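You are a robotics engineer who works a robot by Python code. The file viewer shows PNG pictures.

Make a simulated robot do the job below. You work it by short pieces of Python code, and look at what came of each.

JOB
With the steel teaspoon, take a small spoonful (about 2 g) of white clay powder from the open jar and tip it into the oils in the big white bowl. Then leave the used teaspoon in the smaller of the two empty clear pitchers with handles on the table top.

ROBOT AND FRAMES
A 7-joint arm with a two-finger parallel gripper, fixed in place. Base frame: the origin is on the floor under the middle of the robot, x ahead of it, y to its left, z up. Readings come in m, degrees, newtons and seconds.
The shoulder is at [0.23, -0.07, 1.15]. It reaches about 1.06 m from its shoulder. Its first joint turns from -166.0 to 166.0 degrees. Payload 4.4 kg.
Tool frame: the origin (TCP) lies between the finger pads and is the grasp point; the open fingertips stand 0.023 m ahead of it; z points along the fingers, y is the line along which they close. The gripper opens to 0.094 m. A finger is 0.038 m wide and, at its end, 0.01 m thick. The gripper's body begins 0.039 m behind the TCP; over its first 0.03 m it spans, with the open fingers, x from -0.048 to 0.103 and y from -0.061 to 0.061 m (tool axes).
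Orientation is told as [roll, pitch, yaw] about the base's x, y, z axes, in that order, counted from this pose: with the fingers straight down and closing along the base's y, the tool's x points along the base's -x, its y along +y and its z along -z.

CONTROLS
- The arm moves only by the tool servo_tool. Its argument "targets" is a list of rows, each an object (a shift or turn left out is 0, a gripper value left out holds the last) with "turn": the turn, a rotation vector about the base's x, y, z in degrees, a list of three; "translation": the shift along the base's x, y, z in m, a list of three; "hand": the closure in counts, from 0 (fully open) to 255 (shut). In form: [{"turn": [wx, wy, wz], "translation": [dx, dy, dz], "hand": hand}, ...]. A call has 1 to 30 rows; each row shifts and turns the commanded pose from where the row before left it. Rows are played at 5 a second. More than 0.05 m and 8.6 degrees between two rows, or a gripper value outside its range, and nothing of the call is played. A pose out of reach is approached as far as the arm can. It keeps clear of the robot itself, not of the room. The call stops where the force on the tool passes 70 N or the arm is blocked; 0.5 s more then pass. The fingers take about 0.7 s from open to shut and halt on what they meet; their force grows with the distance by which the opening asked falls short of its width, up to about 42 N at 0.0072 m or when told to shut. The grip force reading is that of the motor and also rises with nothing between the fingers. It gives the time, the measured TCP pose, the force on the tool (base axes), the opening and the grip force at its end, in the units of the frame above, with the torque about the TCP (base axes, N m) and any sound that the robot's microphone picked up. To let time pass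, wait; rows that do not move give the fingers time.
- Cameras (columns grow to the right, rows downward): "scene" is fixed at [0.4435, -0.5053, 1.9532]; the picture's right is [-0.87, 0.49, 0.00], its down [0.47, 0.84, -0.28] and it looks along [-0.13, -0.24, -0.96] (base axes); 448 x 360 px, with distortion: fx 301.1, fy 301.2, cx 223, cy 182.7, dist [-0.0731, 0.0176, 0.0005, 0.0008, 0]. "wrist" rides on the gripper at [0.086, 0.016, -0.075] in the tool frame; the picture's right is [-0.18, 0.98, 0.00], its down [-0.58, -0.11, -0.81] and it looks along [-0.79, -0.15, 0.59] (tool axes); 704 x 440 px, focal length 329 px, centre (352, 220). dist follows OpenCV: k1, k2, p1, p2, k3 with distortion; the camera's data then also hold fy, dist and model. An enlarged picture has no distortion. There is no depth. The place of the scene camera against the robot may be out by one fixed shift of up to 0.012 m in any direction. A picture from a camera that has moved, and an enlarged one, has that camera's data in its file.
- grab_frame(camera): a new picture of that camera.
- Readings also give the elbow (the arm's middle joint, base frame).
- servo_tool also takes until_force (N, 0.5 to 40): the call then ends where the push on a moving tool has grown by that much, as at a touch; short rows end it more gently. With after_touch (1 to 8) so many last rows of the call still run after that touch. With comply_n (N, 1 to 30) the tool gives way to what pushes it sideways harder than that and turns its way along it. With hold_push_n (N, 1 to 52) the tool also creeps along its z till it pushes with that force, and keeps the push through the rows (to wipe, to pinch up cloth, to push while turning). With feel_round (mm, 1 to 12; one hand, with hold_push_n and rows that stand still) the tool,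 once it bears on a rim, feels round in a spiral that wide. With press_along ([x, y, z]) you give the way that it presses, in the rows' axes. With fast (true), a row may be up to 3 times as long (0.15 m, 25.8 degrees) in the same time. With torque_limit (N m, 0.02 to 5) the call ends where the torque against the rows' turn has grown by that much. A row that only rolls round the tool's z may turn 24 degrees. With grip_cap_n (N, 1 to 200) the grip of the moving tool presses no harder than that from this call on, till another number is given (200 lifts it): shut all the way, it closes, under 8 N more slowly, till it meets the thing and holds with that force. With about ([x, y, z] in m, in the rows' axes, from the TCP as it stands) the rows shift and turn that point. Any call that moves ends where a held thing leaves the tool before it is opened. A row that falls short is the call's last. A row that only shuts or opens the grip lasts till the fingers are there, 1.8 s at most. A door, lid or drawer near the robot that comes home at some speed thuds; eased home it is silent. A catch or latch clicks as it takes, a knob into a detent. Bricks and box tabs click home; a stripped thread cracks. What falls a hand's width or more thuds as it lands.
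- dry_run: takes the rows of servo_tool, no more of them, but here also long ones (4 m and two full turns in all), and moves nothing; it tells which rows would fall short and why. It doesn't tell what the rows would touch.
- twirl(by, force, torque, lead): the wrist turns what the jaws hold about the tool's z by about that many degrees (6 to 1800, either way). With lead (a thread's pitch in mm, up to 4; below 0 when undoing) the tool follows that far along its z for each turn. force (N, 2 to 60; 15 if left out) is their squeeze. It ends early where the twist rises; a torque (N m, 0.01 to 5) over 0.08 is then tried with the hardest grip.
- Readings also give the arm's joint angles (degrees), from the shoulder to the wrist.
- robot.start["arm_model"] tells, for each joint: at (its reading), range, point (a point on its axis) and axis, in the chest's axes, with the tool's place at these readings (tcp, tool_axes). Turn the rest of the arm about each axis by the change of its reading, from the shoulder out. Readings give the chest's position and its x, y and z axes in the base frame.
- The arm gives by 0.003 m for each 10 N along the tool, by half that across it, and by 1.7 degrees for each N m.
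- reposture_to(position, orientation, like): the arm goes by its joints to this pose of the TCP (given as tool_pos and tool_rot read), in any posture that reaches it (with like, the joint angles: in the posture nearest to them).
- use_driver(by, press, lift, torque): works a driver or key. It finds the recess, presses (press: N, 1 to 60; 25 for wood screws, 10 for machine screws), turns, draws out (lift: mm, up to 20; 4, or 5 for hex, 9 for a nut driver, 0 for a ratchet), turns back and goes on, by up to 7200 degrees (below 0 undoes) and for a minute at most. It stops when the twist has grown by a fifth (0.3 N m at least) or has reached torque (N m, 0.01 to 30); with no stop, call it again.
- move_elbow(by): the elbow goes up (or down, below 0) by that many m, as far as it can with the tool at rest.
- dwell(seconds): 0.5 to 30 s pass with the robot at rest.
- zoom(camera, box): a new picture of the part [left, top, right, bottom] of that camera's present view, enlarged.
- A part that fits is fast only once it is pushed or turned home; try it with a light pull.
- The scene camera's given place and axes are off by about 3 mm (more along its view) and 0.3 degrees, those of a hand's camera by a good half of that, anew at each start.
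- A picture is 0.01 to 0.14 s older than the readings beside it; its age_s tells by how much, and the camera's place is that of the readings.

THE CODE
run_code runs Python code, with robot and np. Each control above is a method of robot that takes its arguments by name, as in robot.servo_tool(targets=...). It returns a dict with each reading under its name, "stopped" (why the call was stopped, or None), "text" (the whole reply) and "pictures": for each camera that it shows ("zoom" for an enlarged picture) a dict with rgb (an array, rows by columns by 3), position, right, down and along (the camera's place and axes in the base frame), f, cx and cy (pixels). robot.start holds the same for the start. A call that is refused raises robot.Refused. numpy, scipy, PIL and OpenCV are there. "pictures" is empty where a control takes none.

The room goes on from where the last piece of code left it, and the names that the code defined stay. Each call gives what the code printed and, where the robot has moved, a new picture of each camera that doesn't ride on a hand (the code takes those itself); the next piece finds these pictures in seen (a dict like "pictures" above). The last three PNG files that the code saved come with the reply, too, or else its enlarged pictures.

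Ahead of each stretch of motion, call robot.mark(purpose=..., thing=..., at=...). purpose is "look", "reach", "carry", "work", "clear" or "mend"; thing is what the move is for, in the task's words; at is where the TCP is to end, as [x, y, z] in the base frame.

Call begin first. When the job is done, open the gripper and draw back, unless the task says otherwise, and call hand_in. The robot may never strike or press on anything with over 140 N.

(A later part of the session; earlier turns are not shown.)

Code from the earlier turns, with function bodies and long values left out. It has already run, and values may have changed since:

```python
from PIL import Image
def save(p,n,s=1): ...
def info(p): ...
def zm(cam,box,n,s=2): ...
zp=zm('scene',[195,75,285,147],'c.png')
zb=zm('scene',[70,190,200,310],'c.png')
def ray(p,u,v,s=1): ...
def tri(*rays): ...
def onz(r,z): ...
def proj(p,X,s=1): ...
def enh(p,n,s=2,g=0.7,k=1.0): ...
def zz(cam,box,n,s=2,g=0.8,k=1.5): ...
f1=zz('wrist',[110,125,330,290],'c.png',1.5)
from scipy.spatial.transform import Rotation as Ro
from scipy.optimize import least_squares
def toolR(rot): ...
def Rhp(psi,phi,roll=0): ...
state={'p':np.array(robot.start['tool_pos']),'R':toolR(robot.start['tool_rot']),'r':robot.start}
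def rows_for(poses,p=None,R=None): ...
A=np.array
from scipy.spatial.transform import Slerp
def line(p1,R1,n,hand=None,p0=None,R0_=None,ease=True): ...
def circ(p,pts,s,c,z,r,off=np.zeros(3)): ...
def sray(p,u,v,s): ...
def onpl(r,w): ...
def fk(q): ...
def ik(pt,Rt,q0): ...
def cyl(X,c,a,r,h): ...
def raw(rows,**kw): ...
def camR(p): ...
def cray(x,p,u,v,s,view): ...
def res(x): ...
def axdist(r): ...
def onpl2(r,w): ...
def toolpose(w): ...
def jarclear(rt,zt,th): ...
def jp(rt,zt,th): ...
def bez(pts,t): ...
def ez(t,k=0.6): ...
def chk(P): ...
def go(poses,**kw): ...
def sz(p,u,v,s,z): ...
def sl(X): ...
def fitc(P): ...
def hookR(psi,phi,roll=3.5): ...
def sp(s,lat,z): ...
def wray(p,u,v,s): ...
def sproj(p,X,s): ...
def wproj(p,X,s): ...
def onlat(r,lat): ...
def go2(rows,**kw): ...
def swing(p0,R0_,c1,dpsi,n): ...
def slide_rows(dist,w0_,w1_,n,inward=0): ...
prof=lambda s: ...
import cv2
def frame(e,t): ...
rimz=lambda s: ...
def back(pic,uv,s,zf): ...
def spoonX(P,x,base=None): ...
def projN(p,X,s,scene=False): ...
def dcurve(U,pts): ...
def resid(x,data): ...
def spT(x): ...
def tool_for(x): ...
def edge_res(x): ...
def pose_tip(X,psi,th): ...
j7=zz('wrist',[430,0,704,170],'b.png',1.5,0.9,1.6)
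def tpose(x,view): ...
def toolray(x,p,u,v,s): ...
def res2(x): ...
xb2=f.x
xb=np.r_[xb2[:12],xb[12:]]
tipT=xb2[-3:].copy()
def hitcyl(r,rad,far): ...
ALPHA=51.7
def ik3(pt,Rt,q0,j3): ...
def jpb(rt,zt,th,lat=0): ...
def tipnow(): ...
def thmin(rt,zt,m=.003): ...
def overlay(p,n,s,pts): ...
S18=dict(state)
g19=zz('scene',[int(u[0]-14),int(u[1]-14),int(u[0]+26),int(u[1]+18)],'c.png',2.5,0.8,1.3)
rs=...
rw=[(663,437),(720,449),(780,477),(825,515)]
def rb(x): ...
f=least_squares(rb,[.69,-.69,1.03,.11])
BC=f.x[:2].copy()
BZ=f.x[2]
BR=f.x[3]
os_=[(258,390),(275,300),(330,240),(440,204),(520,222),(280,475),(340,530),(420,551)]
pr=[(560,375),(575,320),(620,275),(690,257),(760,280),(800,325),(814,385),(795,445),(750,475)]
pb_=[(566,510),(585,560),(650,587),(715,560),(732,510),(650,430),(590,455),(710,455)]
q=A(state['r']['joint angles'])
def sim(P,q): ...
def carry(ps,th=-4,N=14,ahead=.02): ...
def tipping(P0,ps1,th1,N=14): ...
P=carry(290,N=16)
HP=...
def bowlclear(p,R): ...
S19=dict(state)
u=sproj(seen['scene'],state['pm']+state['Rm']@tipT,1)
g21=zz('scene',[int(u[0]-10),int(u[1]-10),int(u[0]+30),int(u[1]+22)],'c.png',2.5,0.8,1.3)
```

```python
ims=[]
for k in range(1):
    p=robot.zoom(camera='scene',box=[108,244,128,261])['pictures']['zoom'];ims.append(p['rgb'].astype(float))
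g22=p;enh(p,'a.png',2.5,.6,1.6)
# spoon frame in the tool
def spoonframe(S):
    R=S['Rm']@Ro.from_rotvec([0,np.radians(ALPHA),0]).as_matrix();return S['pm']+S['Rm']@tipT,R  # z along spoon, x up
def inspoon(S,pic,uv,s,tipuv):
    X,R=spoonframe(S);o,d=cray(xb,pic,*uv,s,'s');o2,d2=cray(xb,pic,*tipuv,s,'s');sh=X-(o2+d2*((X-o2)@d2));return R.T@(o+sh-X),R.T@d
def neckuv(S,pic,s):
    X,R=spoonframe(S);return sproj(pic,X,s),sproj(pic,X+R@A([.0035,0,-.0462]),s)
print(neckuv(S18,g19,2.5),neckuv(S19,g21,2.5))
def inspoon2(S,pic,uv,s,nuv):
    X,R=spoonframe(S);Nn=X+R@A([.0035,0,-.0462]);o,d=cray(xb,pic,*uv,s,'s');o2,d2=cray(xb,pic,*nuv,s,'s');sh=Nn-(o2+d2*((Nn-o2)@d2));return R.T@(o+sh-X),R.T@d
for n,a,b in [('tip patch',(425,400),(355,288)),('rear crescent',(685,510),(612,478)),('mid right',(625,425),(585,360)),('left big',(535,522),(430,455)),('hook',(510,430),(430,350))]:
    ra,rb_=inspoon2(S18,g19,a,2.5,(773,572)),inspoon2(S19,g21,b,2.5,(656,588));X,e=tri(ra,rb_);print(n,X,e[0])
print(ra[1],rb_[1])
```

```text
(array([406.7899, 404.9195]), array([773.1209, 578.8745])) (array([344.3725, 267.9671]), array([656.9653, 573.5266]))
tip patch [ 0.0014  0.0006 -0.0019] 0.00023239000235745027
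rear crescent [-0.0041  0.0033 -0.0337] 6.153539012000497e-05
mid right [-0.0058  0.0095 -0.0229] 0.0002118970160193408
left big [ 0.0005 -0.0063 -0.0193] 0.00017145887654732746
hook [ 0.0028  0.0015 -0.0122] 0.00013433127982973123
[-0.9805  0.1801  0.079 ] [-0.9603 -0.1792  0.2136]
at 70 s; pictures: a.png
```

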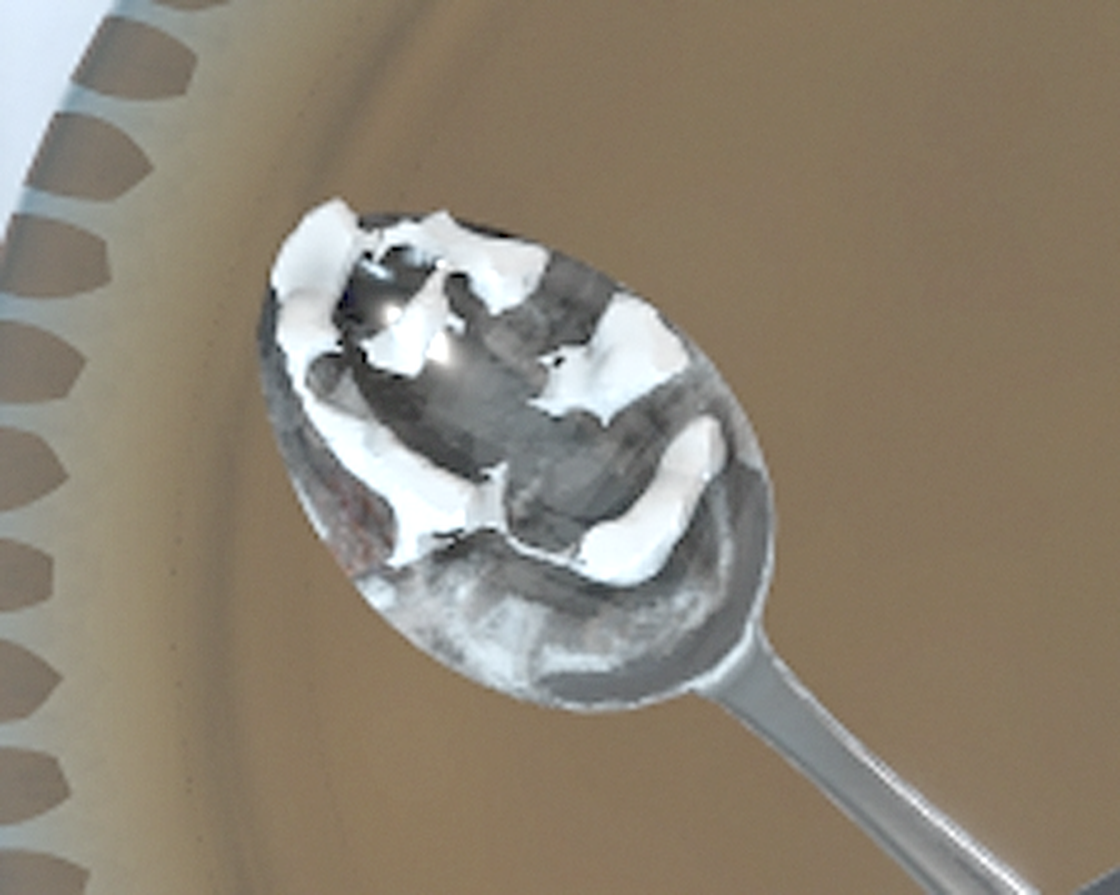

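```python
def tipping(P0,ps1,th1,N,X1):
    X0=P0[0]+P0[1]@tipT;R1=Rhp(ps1,ALPHA+th1);s_=Slerp([0,1],Ro.from_matrix([P0[1],R1]));out=[]
    for i in range(1,N+1):
        t=ez(i/N,.4);R=s_(t).as_matrix();k=ez(min(1,t*1.6),.5);out.append((X0+(X1-X0)*k-R@tipT,R,255))
    return out
Xt=np.r_[BC+A([-.003,.008]),1.005]
P=tipping((state['p'],state['R']),232,100,20,Xt);rows=chk(P)
print([bowlclear(p,R) for p,R,_ in P]);print(sim(P,A(state['r']['joint angles']))[1::3])
print(robot.dry_run(targets=rows)['text'])
```

```text
20 rows; max step 0.013624234091192362 6.878973196687675
[np.float64(0.02), np.float64(0.025), np.float64(0.029), np.float64(0.034), np.float64(0.038), np.float64(0.041), np.float64(0.045), np.float64(0.047), np.float64(0.05), np.float64(0.052), np.float64(0.056), np.float64(0.062), np.float64(0.072), np.float64(0.083), np.float64(0.075), np.float64(0.066), np.float64(0.058), np.float64(0.05), np.float64(0.044), np.float64(0.038)]
[[  30   33  -21  110  -18    6 -134]
 [  46   31   -3  104   -6   22 -141]
 [  55   34    6   96    7   39 -144]
 [  62   40   11   85   17   56 -142]
 [  67   48   14   73   26   74 -136]
 [  70   55   16   61   33   87 -127]
 [  72   62   18   52   39   95 -118]]
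every row is in reach
at 70 s; pictures: scene
```

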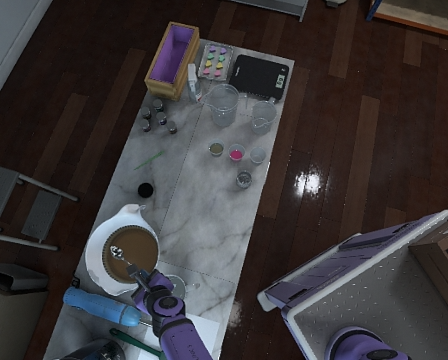

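```python
PT_=P
robot.mark(purpose='work',thing='white clay powder: tip it into the oils in the big white bowl',at=[float(v) for v in P[-1][0]])
r=go(PT_[:10]);S20=dict(state)
u=sproj(seen['scene'],state['pm']+state['Rm']@tipT,1);print(u)
g23=zz('scene',[int(u[0]-14),int(u[1]-10),int(u[0]+26),int(u[1]+22)],'c.png',2.5,0.8,1.3)
g20=zz('scene',[70,190,200,310],'b.png',2,1,1.2)
```

```text
clock: 72.4
tool_pos: [0.6804, -0.5876, 1.1083]
tool_rot: [-14.7, -9.2, 83.6]
wrist_force: [0.8, 0.0, 0.1]
moment: [0.01, 0.02, 0.03]
width: 0.0085
grip_force: 27.5
joint angles: [60.6, 37.8, 10.7, 89.7, 13.6, 49.9, -143.1]
elbow: [0.3916, -0.3417, 1.4934]
joints allow a turn about the tool's z of: [350.0, -80.0]
chest position: [0.232, -0.0015, 1.1495]
chest axes: [[1.0, 0.0002, -0.0012], [-0.0002, 1.0, 0.0012], [0.0012, -0.0012, 1.0]]
err mm [-0.0126  1.179  -0.3574] deg [-0.0986 -0.1384  0.0601] tip [ 0.6886 -0.6839  1.019 ]
[123.6673 255.1186]
at 73 s; pictures: scene, c.png, b.png
```

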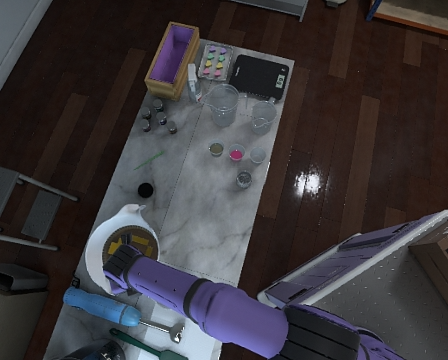

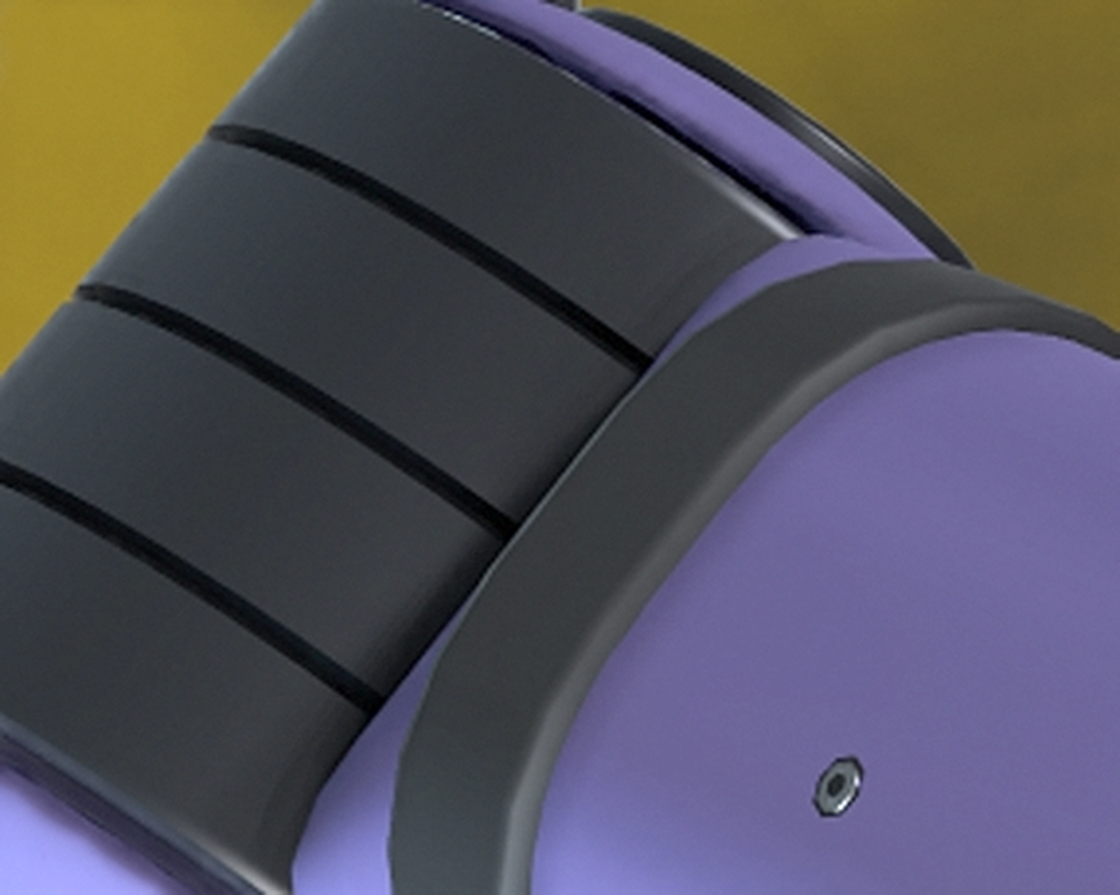

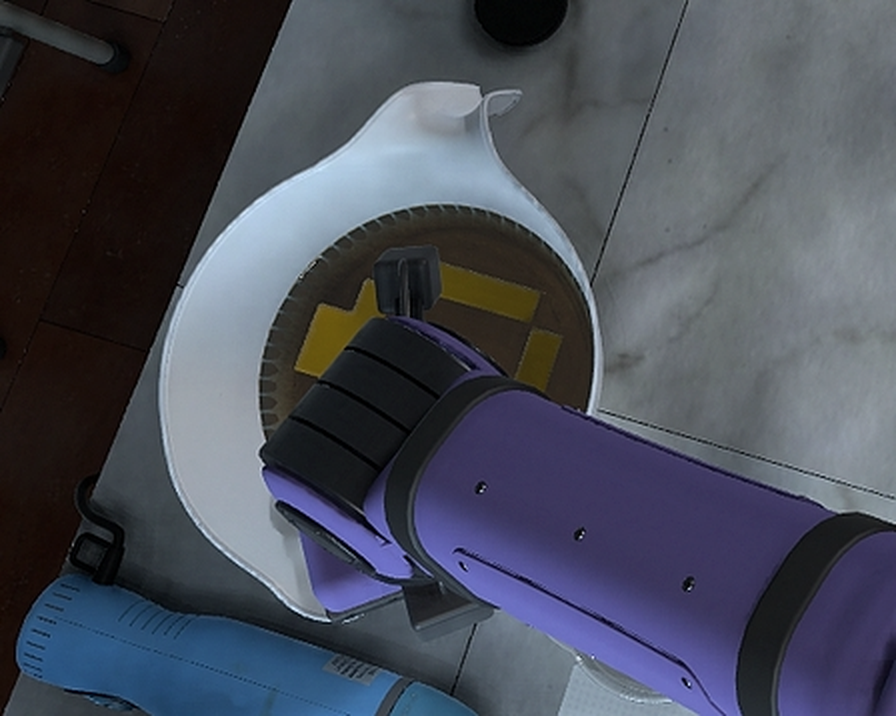

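```python
r=go(PT_[10:]+[PT_[-1]]);S21=dict(state);enh(state['w'],'a.png',1.5,.8,1.3)
u=sproj(seen['scene'],state['pm']+state['Rm']@tipT,1);print(u)
g23=zz('scene',[int(u[0]-24),int(u[1]-18),int(u[0]+26),int(u[1]+22)],'c.png',2.5,0.8,1.3)
g20=zz('scene',[70,190,200,310],'b.png',2,1,1.2)
```

```text
clock: 75.7
tool_pos: [0.6775, -0.6953, 1.135]
tool_rot: [0.2, -61.5, 51.8]
wrist_force: [-0.8, -0.5, -0.2]
moment: [-0.02, -0.04, 0.01]
width: 0.0085
grip_force: 28.1
joint angles: [72.7, 61.5, 19.1, 52.7, 38.8, 94.6, -117.8]
elbow: [0.3705, -0.4723, 1.3357]
joints allow a turn about the tool's z of: [300.0, -60.0]
chest position: [0.2311, -0.0012, 1.1503]
chest axes: [[1.0, -0.0001, -0.0012], [0.0001, 1.0, 0.0016], [0.0012, -0.0016, 1.0]]
err mm [ 0.9415 -0.5975  1.0671] deg [ 0.0083  0.207  -0.0637] tip [ 0.6873 -0.6814  1.006 ]
[125.7383 255.8087]
at 76 s; pictures: scene, a.png, c.png, b.png
```

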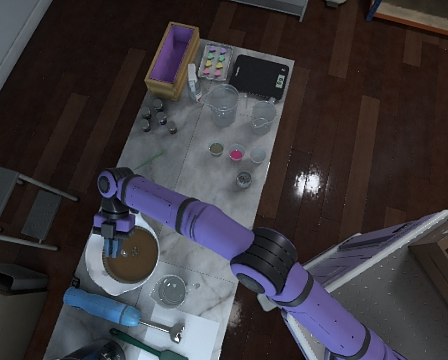

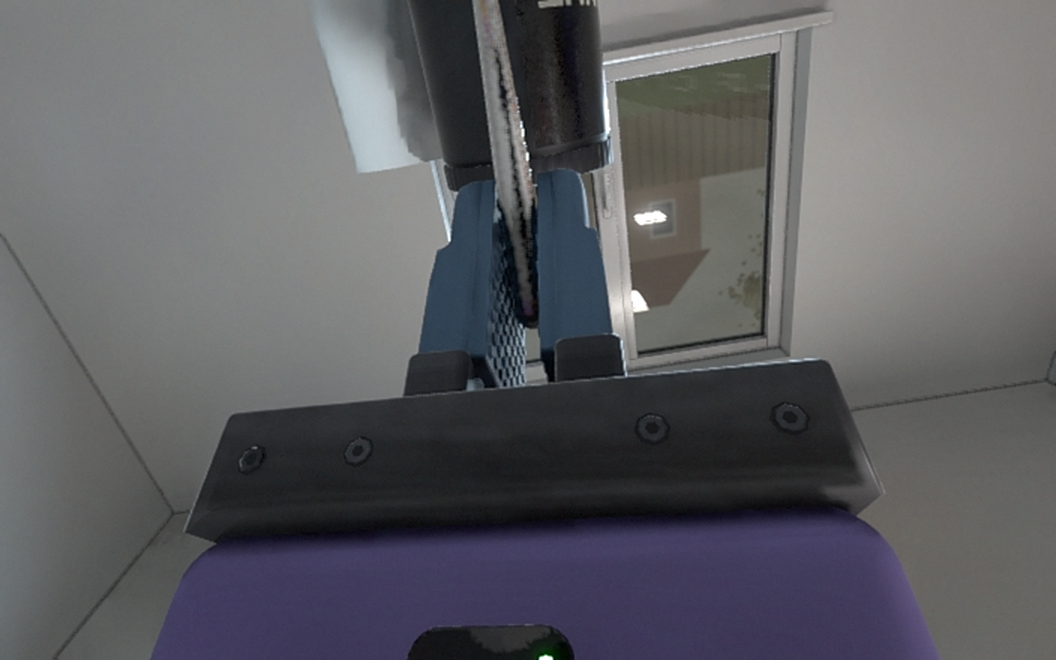

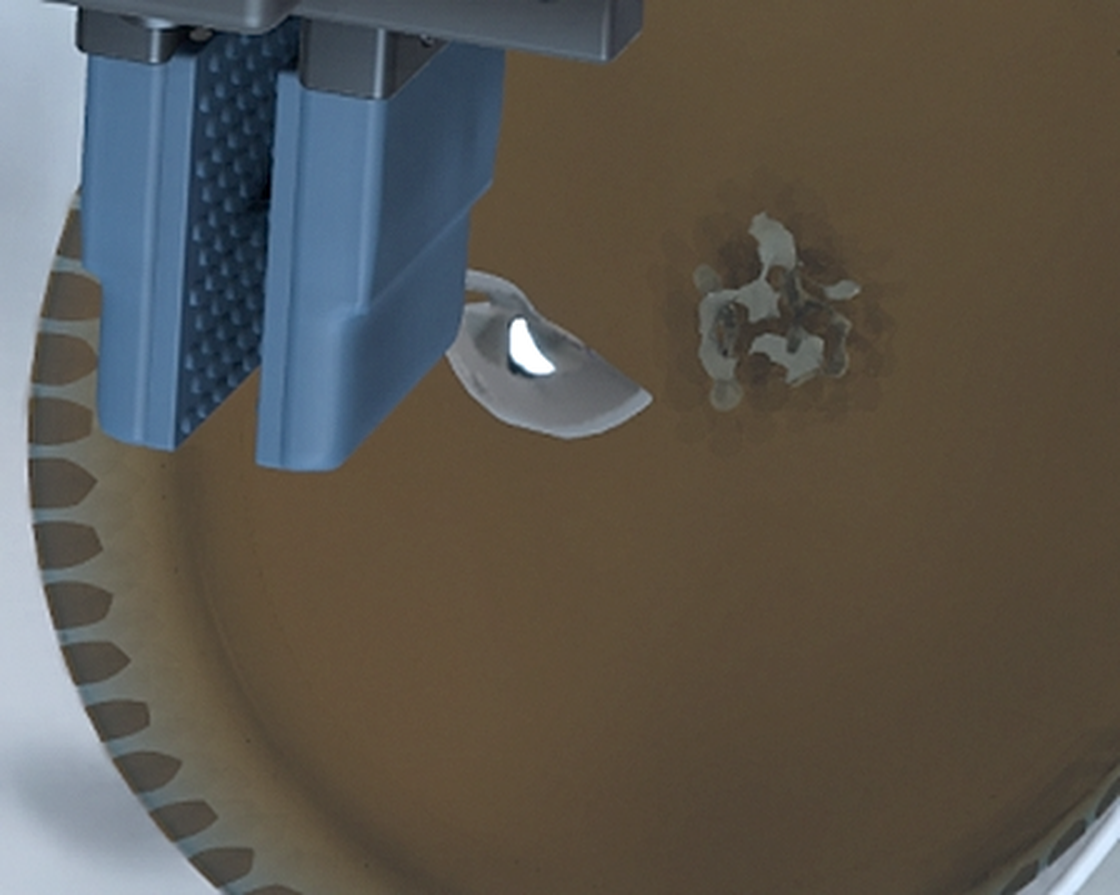

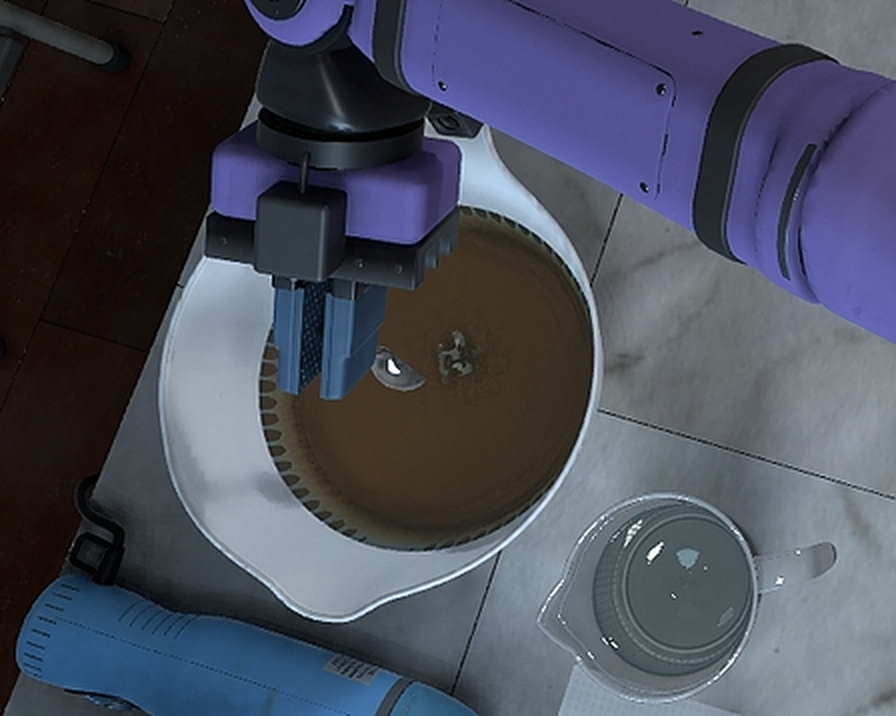

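```python
p=robot.zoom(camera='scene',box=[118,244,144,264])['pictures']['zoom'];g24=p
a=p['rgb'].astype(float);a=np.clip((a-40)*3,0,255).astype(np.uint8);Image.fromarray(a).resize((1120,895),Image.BICUBIC).save('a.png')
for z in(.905,.93,.952): print(z,sz(g23,775,315,2.5,z),np.linalg.norm(sz(g23,700,315,2.5,z)-sz(g23,858,315,2.5,z)),np.linalg.norm(sz(g23,710,394,2.5,z)-sz(g23,740,394,2.5,z)))
g25=zz('scene',[150,150,290,262],'b.png',2.5,.9,1.4)
```

```text
0.905 [ 0.682 -0.698  0.905] 0.024758047864274952 0.004685628060219253
0.93 [ 0.6764 -0.6934  0.93  ] 0.02416497288256884 0.004573384607450596
0.952 [ 0.6714 -0.6893  0.952 ] 0.023643066898667322 0.00447461036901433
at 76 s; pictures: a.png, b.png
```

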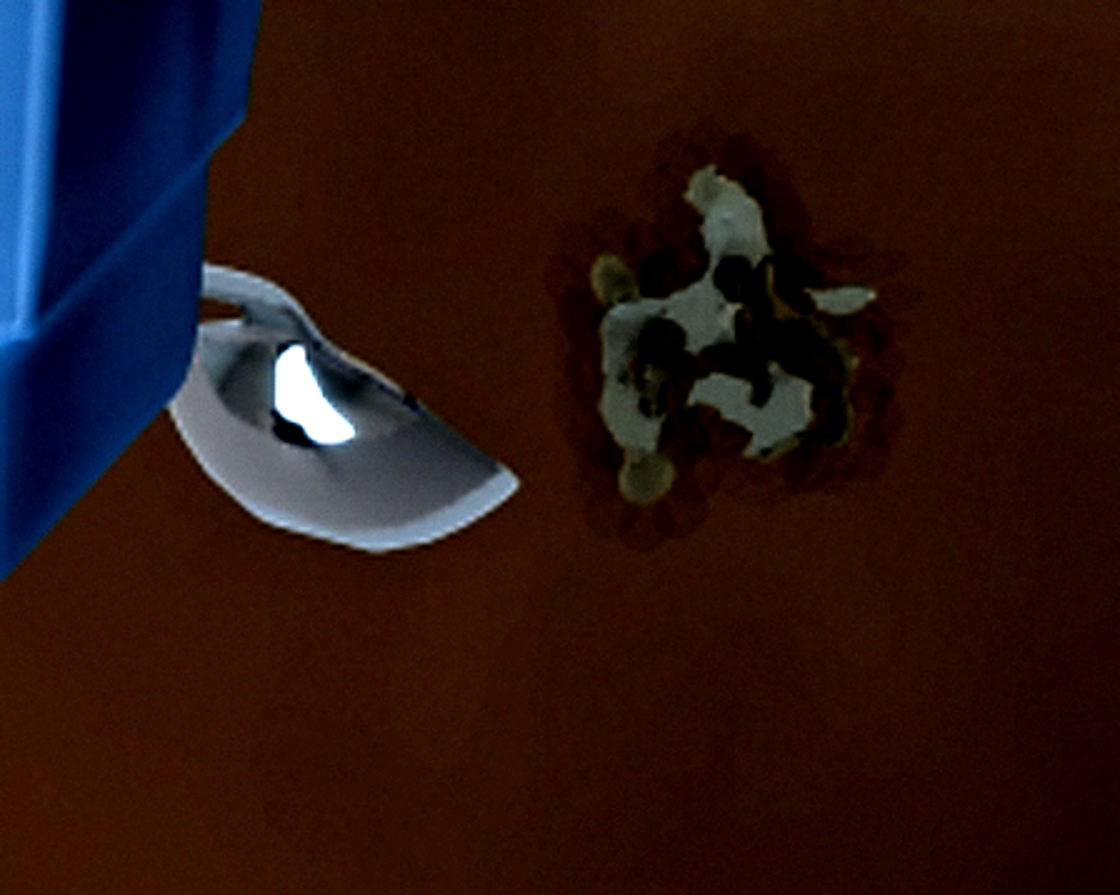

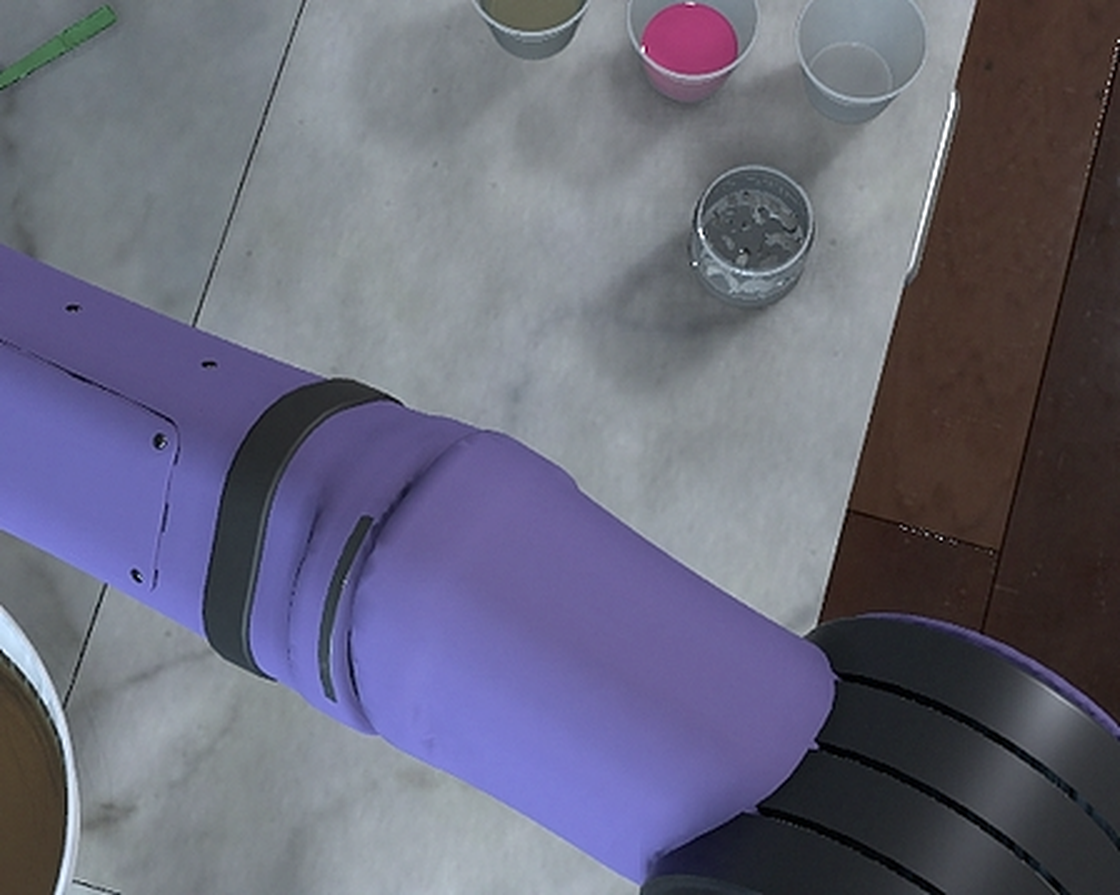

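```python
print('base by wrist',fitc([onz(cray(xb2,j7,*uv,1.5,5),.902) for uv in [(886,5),(890,55),(910,105),(950,150),(1000,178),(1050,187)]]))
PC=A([.0652,-.8938]);PSP=152;hP=A([np.cos(np.radians(PSP)),np.sin(np.radians(PSP))])
def pp(rt,zt,th):
    p,R=pose_tip(np.r_[PC+hP*rt,zt],PSP,th);return (p+A([.001,-.0005,.0005]),R,255)
X0=state['p']+state['R']@tipT;X1=np.r_[PC+hP*.012,1.03];R1=Rhp(PSP,ALPHA+77);s_=Slerp([0,1],Ro.from_matrix([state['R'],R1]))
N=24;P=[]
for i in range(1,N+1):
    t=ez(i/N,.6);R=s_(t).as_matrix();X=bez([X0,X0+A([0,0,.13]),X0+A([-.2,-.05,.08]),X1+A([.2,.08,.04]),X1+A([0,0,.06]),X1],t);P.append((X-R@tipT,R,255))
rows=chk(P);print([bowlclear(p,R) for p,R,_ in P[:12]]);print(A([p+R@tipT for p,R,_ in P])[[1,3,5,7,9,14,19,21,22,23]])
print(sim(P+[pp(.02,.96,77),pp(.024,.903,76)],A(state['r']['joint angles']))[1::4])
print(robot.dry_run(targets=rows+rows_for([pp(.02,.96,77),pp(.024,.903,76)],P[-1][0],P[-1][1]))['text'])
```

```text
base by wrist [ 0.0646 -0.8948  0.0356]
24 rows; max step 0.05095696539386196 4.472610994073437
[np.float64(0.051), np.float64(0.066), np.float64(0.082), np.float64(0.088), np.float64(0.074), np.float64(0.056), np.float64(0.042), np.float64(0.048), np.float64(0.08), np.float64(0.122), np.float64(0.17), np.float64(0.222)]
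[[ 0.6829 -0.6819  1.0309]
 [ 0.6644 -0.6867  1.0578]
 [ 0.6233 -0.6979  1.0775]
 [ 0.5572 -0.7169  1.0871]
 [ 0.4699 -0.7434  1.0882]
 [ 0.2257 -0.8246  1.0766]
 [ 0.0771 -0.8794  1.0549]
 [ 0.0585 -0.8866  1.042 ]
 [ 0.0554 -0.8879  1.0356]
 [ 0.0546 -0.8882  1.03  ]]
[[  73   59   19   55   40   93 -115]
 [  78   50   16   63   43   87 -110]
 [  87   44   11   71   44   83 -110]
 [  98   46    4   65   44   83 -107]
 [ 104   54   -1   52   44   82 -100]
 [ 106   57   -4   48   44   76  -95]
 [ 106   63   -4   55   46   63 -102]]
every row is in reach
at 76 s; pictures: scene
```

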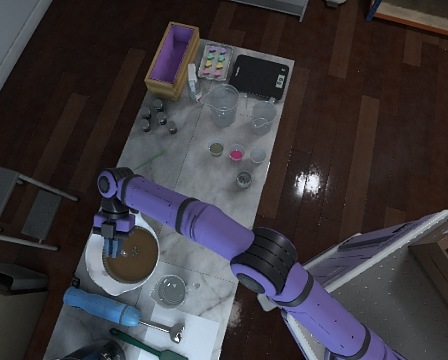

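```python
N=26;P=[]
for i in range(1,N+1):
    t=ez(i/N,.6);R=s_(t).as_matrix();X=bez([X0,X0+A([0,0,.13]),X0+A([-.2,-.05,.08]),X1+A([.2,.08,.04]),X1+A([0,0,.06]),X1],t);P.append((X-R@tipT,R,255))
rows=chk(P)
robot.mark(purpose='carry',thing='used teaspoon into the smaller empty pitcher',at=[float(v) for v in pp(.024,.903,76)[0]])
r=go(P);S22=dict(state);enh(state['w'],'a.png',1.5,.8,1.3)
g26=zz('scene',[225,80,305,144],'c.png',2.5,0.8,1.5)
print(sproj(g26,state['pm']+state['Rm']@tipT,2.5))
g27=zz('scene',[70,190,200,310],'b.png',2,1,1.3)
```

```text
26 rows; max step 0.04706562335370705 4.1295443064373885
clock: 81.8
tool_pos: [0.0867, -0.9055, 1.154]
tool_rot: [0.1, -38.2, -28.1]
wrist_force: [0.2, -0.3, -0.6]
moment: [-0.01, 0.02, 0.0]
width: 0.0085
grip_force: 27.8
joint angles: [105.3, 55.9, -4.4, 51.3, 44.1, 71.0, -93.8]
elbow: [0.1187, -0.4648, 1.3802]
joints allow a turn about the tool's z of: [270.0, -110.0]
chest position: [0.2309, -0.0033, 1.1489]
chest axes: [[1.0, 0.0, -0.0006], [0.0, 1.0, 0.0016], [0.0006, -0.0016, 1.0]]
err mm [ 0.9977  0.5224 -0.4829] deg [ 0.3267  0.2795 -0.0138] tip [ 0.055  -0.8869  1.0298]
[607.7222 415.1091]
at 82 s; pictures: scene, a.png, c.png, b.png
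```

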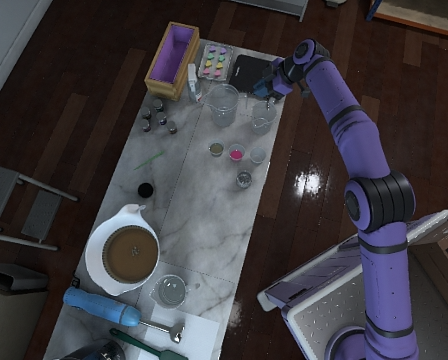

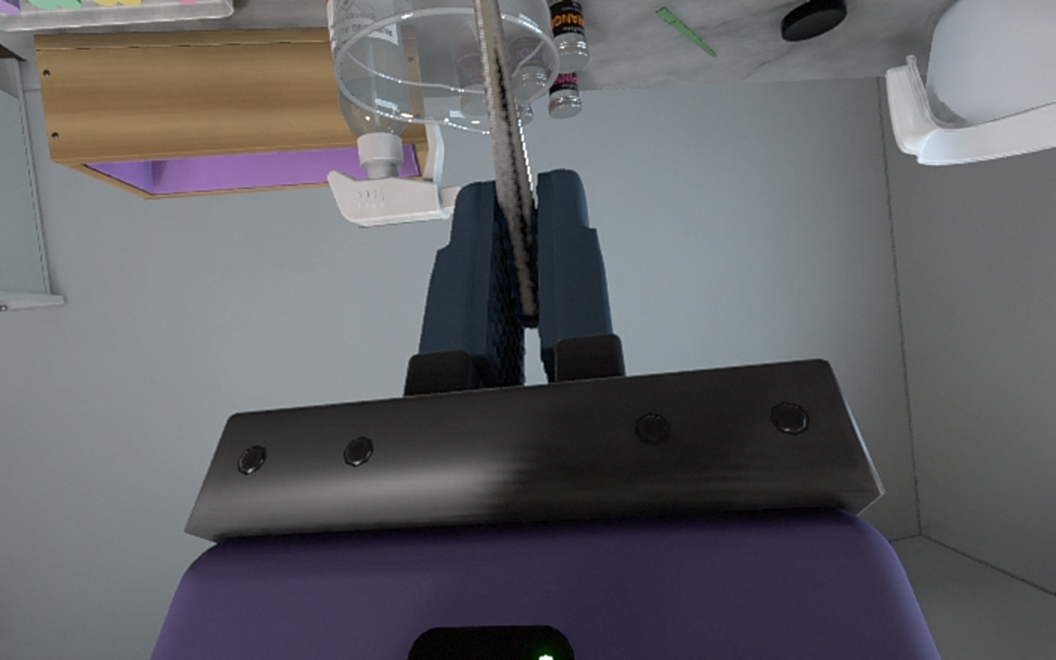

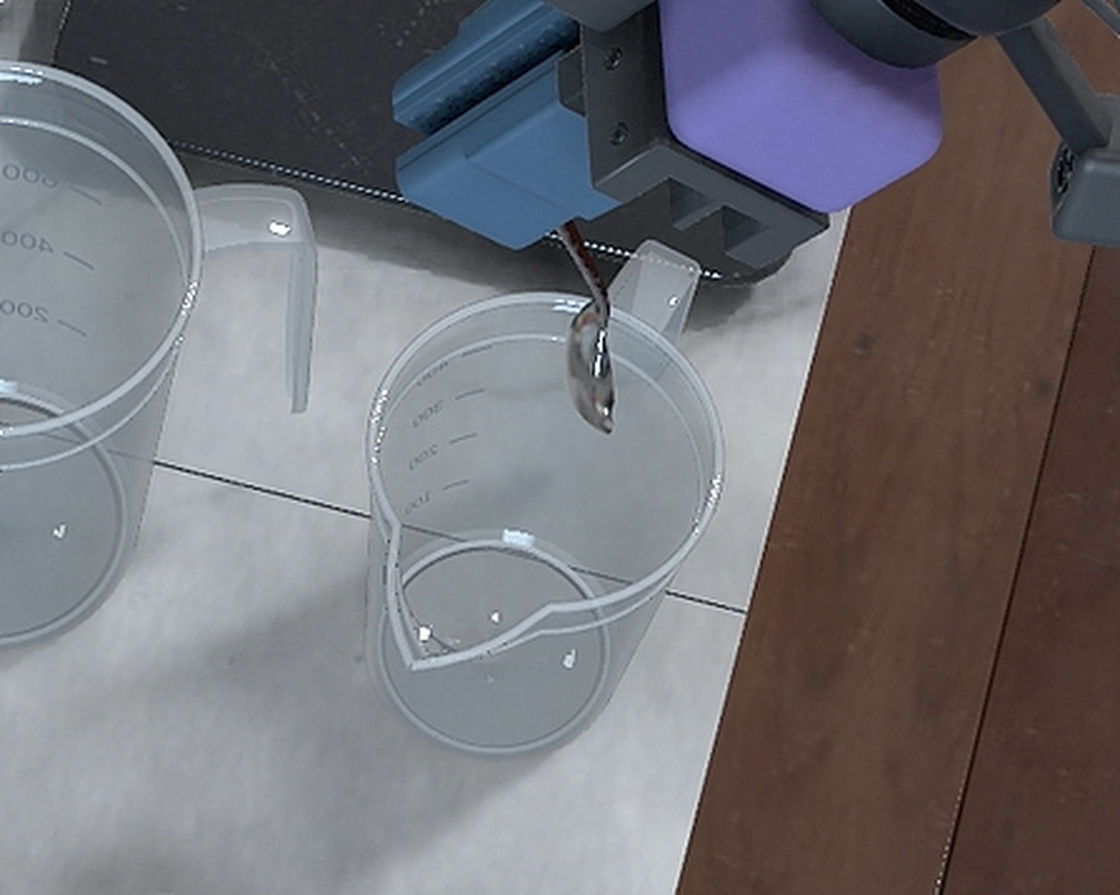

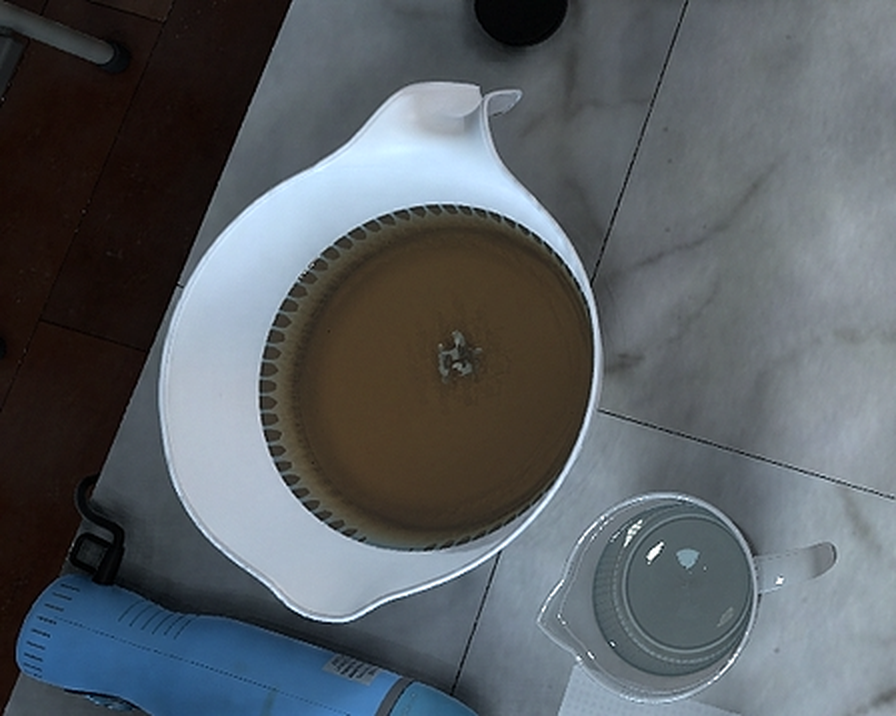

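```python
def tipP():
    X=state['pm']+state['Rm']@tipT;d=X[:2]-PC;return A([d@hP,d@A([-hP[1],hP[0]]),X[2]])
def pp(rt,zt,th):
    p,R=pose_tip(np.r_[PC+hP*rt,zt],PSP,th);return (p+A([0,-.0008,.0005]),R,255)
N=7;P=[pp(.012+.011*ez((i+1)/N),1.03-(1.03-.914)*ez((i+1)/N,.8),77) for i in range(N)];chk(P)
r=go(P);print(tipP())
if r['stopped'] is None:
    r=go([pp(.023,z,77) for z in np.linspace(.9122,.9015,7)],until_force=1.8);print(tipP())
g28=zz('scene',[225,80,305,144],'c.png',2.5,0.8,1.5);enh(state['w'],'a.png',1.5,.8,1.3)
```

```text
7 rows; max step 0.02315416804366519 2.7653225707095372e-14
clock: 83.5
tool_pos: [0.0761, -0.8985, 1.04]
tool_rot: [0.1, -38.3, -28.2]
wrist_force: [1.1, -0.4, -0.1]
moment: [-0.02, -0.04, 0.0]
width: 0.0085
grip_force: 27.8
joint angles: [106.2, 61.5, -4.1, 56.2, 47.2, 63.9, -102.1]
elbow: [0.1068, -0.4831, 1.3355]
joints allow a turn about the tool's z of: [280.0, -110.0]
chest position: [0.2309, -0.0034, 1.1489]
chest axes: [[1.0, 0.0, -0.0005], [0.0, 1.0, 0.0017], [0.0005, -0.0017, 1.0]]
err mm [-1.3972  0.5002  0.159 ] deg [ 0.2239  0.2666 -0.1058] tip [ 0.0429 -0.8827  0.9149]
[0.0248 0.0007 0.9149]
clock: 85.5
tool_pos: [0.0766, -0.8967, 1.03]
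tool_rot: [0.0, -38.2, -28.1]
wrist_force: [-0.2, 0.4, 0.5]
moment: [0.01, 0.05, -0.03]
width: 0.0085
grip_force: 27.9
joint angles: [106.2, 62.0, -3.9, 56.7, 47.3, 63.0, -102.9]
elbow: [0.1074, -0.4816, 1.3299]
joints allow a turn about the tool's z of: [280.0, -110.0]
chest position: [0.2309, -0.0033, 1.1489]
chest axes: [[1.0, 0.0, -0.0005], [0.0, 1.0, 0.0016], [0.0005, -0.0016, 1.0]]
stopped in row 7: the force on the tool changed by as much as was asked; the commanded pose now lies on the row's line, as far along as the tool got
err mm [-0.7913  2.8669  3.3688] deg [ 0.2511  0.4251 -0.0051] tip [ 0.0432 -0.8804  0.9057]
[ 0.0258 -0.0015  0.9057]
at 85 s; pictures: scene, c.png, a.png
```

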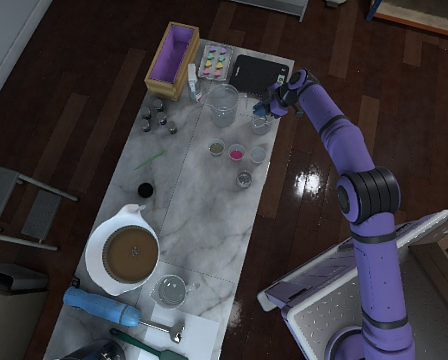

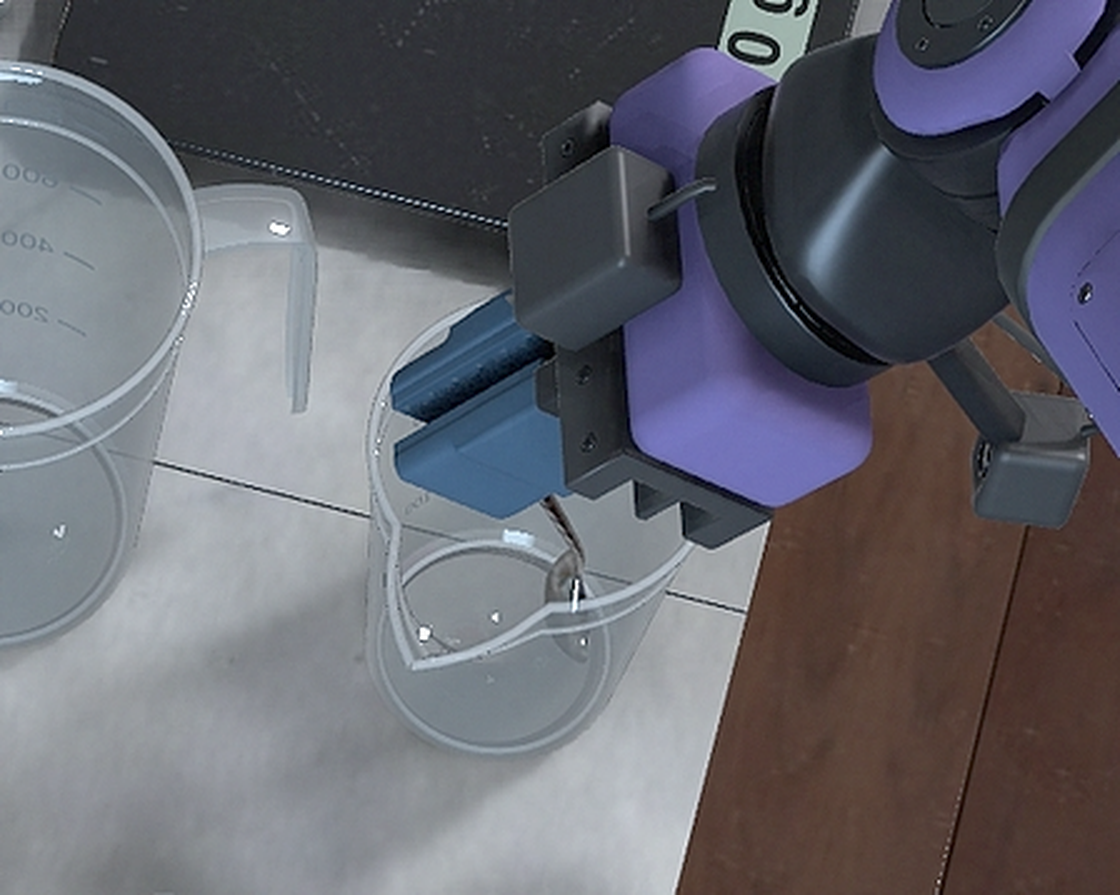

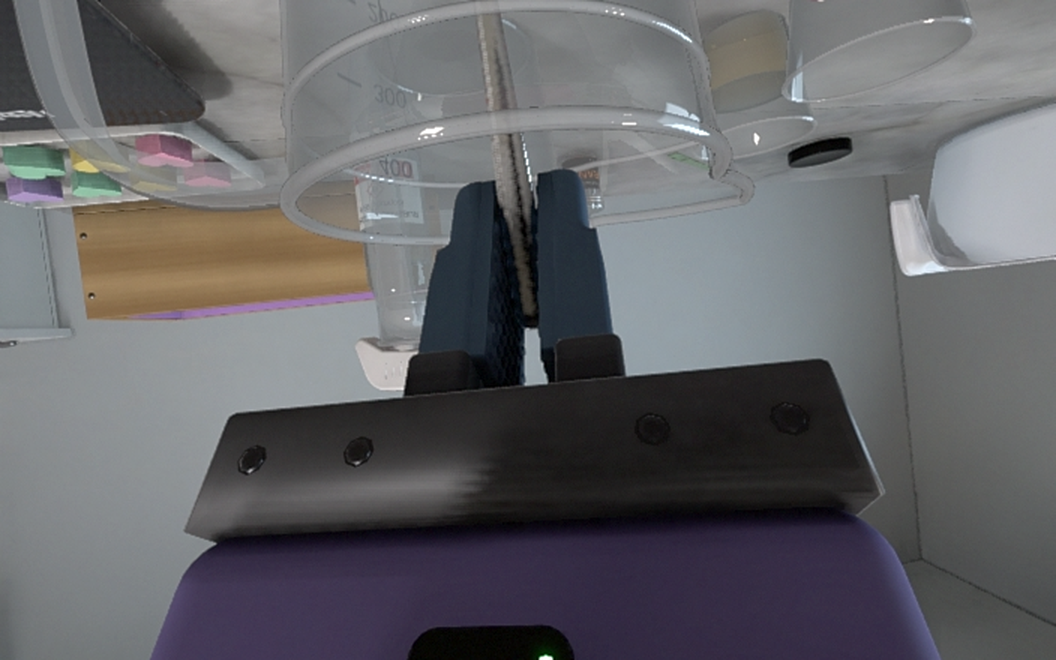

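```python
robot.mark(purpose='clear',thing='used teaspoon in the smaller pitcher',at=[0.04,-0.865,1.14])
r=go2([{'hand':205},{'hand':205},{'hand':205}])
g29=zz('scene',[225,80,305,144],'c.png',2.5,0.8,1.5);enh(state['w'],'a.png',1.5,.8,1.3)
```

```text
clock: 86.4
tool_pos: [0.0765, -0.8985, 1.0301]
tool_rot: [0.1, -38.1, -28.0]
wrist_force: [0.2, -0.4, -0.8]
mean force: [0.24, -0.15, 0.44]
moment: [0.01, 0.01, 0.02]
width: 0.0186
grip_force: 0.0
joint angles: [106.2, 62.1, -3.9, 56.5, 47.2, 63.1, -102.7]
elbow: [0.1061, -0.4844, 1.3286]
joints allow a turn about the tool's z of: [280.0, -110.0]
chest position: [0.2309, -0.0033, 1.1489]
chest axes: [[1.0, 0.0, -0.0005], [0.0, 1.0, 0.0016], [0.0005, -0.0016, 1.0]]
at 86 s; pictures: scene, c.png, a.png
```

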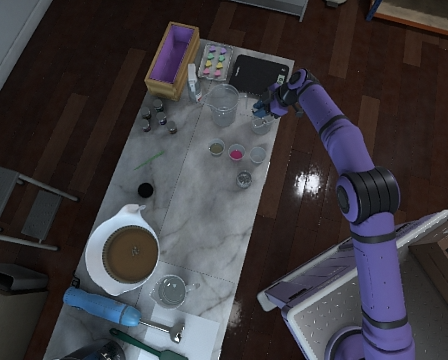

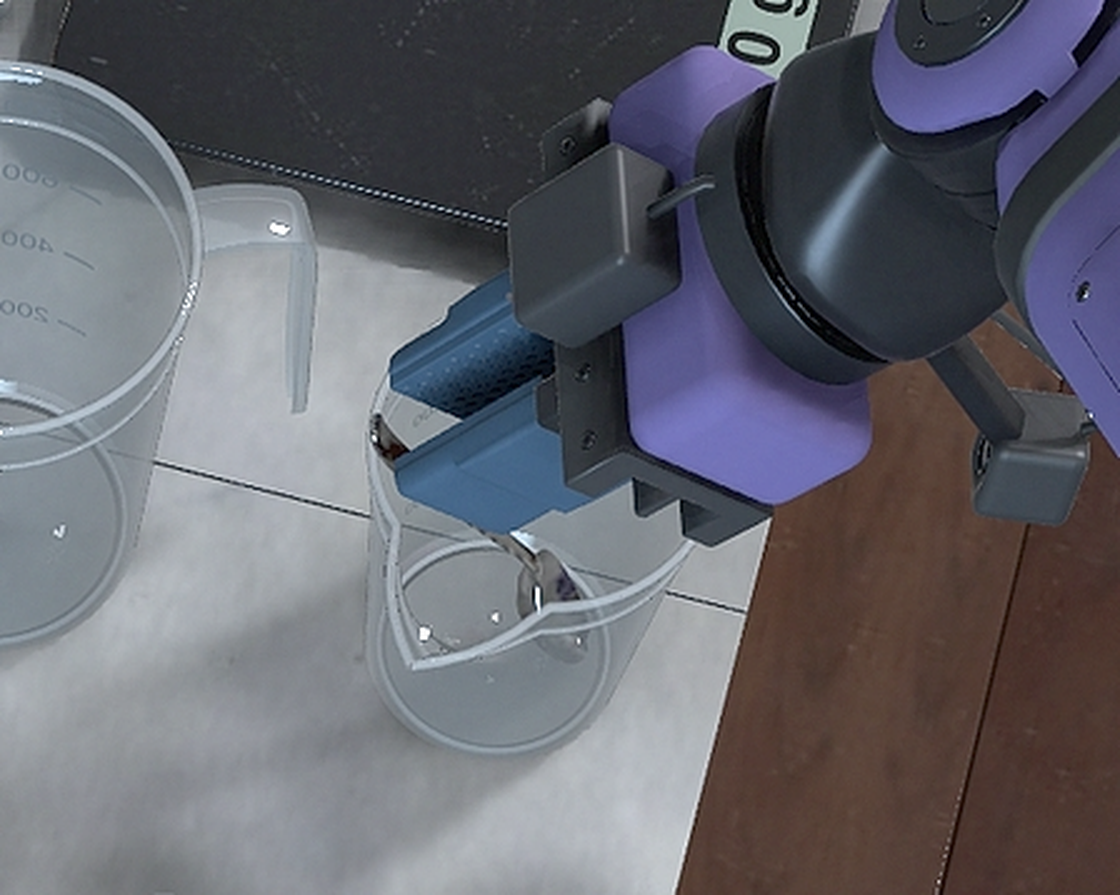

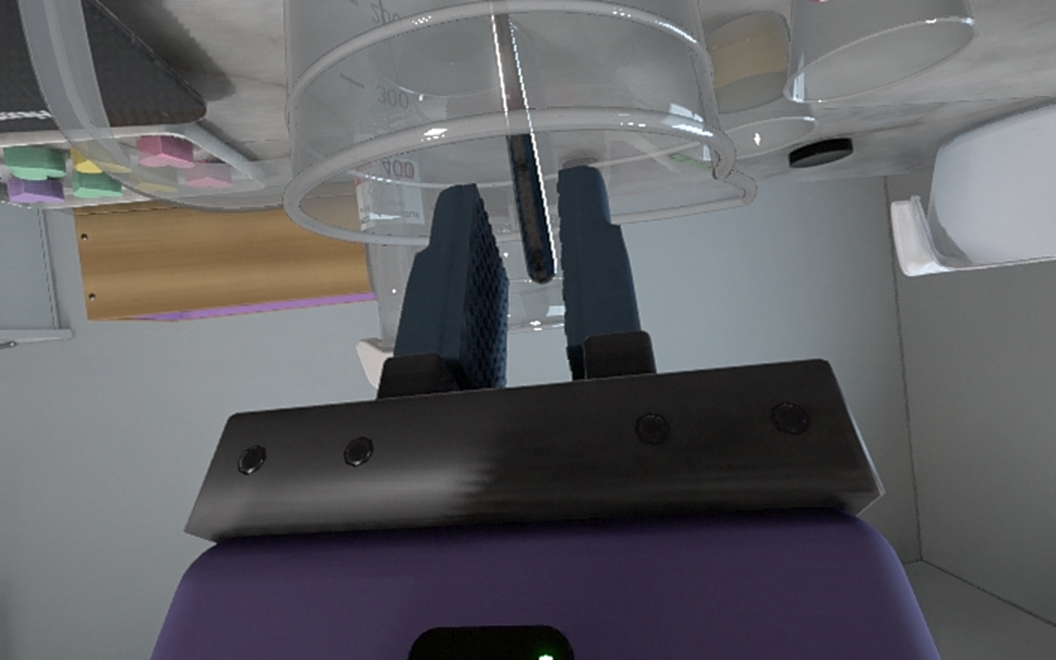

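```python
pa=state['pm'];Pe=pa+A([-.055,.075,.125]);N=8
P=[(bez([pa,pa+np.r_[hP*.02,.065],Pe],ez((i+1)/N,.7)),state['Rm'],h) for i,h in enumerate((205,205,205,170,120,60,0,0))]
rows=chk(P);print(robot.dry_run(targets=rows)['text'])
robot.mark(purpose='clear',thing='used teaspoon in the smaller pitcher',at=[float(v) for v in Pe])
r=go(P)
g30=zz('scene',[195,75,295,200],'a.png',2.5,0.8,1.5)
g31=zz('scene',[60,150,290,345],'b.png',2.5,0.9,1.3)
a0=robot.start['pictures']['scene']['rgb'];a1=robot.grab_frame(camera='scene')['pictures']['scene']['rgb']
d=np.abs(cv2.GaussianBlur(a0,(3,3),0).astype(int)-cv2.GaussianBlur(a1,(3,3),0).astype(int)).max(2)
Image.fromarray(np.clip(d*6,0,255).astype(np.uint8)).resize((1120,900)).save('c.png')
```

```text
8 rows; max step 0.02673079908620514 0.0
every row is in reach
clock: 88.5
tool_pos: [0.023, -0.824, 1.1548]
tool_rot: [-0.1, -37.9, -28.2]
wrist_force: [0.5, 0.4, -0.1]
moment: [-0.01, -0.01, -0.01]
width: 0.0934
grip_force: 0.0
joint angles: [110.9, 47.5, -4.6, 68.0, 45.2, 68.7, -104.4]
elbow: [0.0907, -0.4156, 1.4361]
joints allow a turn about the tool's z of: [280.0, -120.0]
chest position: [0.2309, -0.0032, 1.1489]
chest axes: [[1.0, 0.0, -0.0005], [0.0, 1.0, 0.0015], [0.0005, -0.0015, 1.0]]
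err mm [ 1.6325 -0.8673  1.4824] deg [-0.0636  0.057  -0.2224] tip [-0.0109 -0.807   1.0303]
at 89 s; pictures: scene, a.png, b.png, c.png
```

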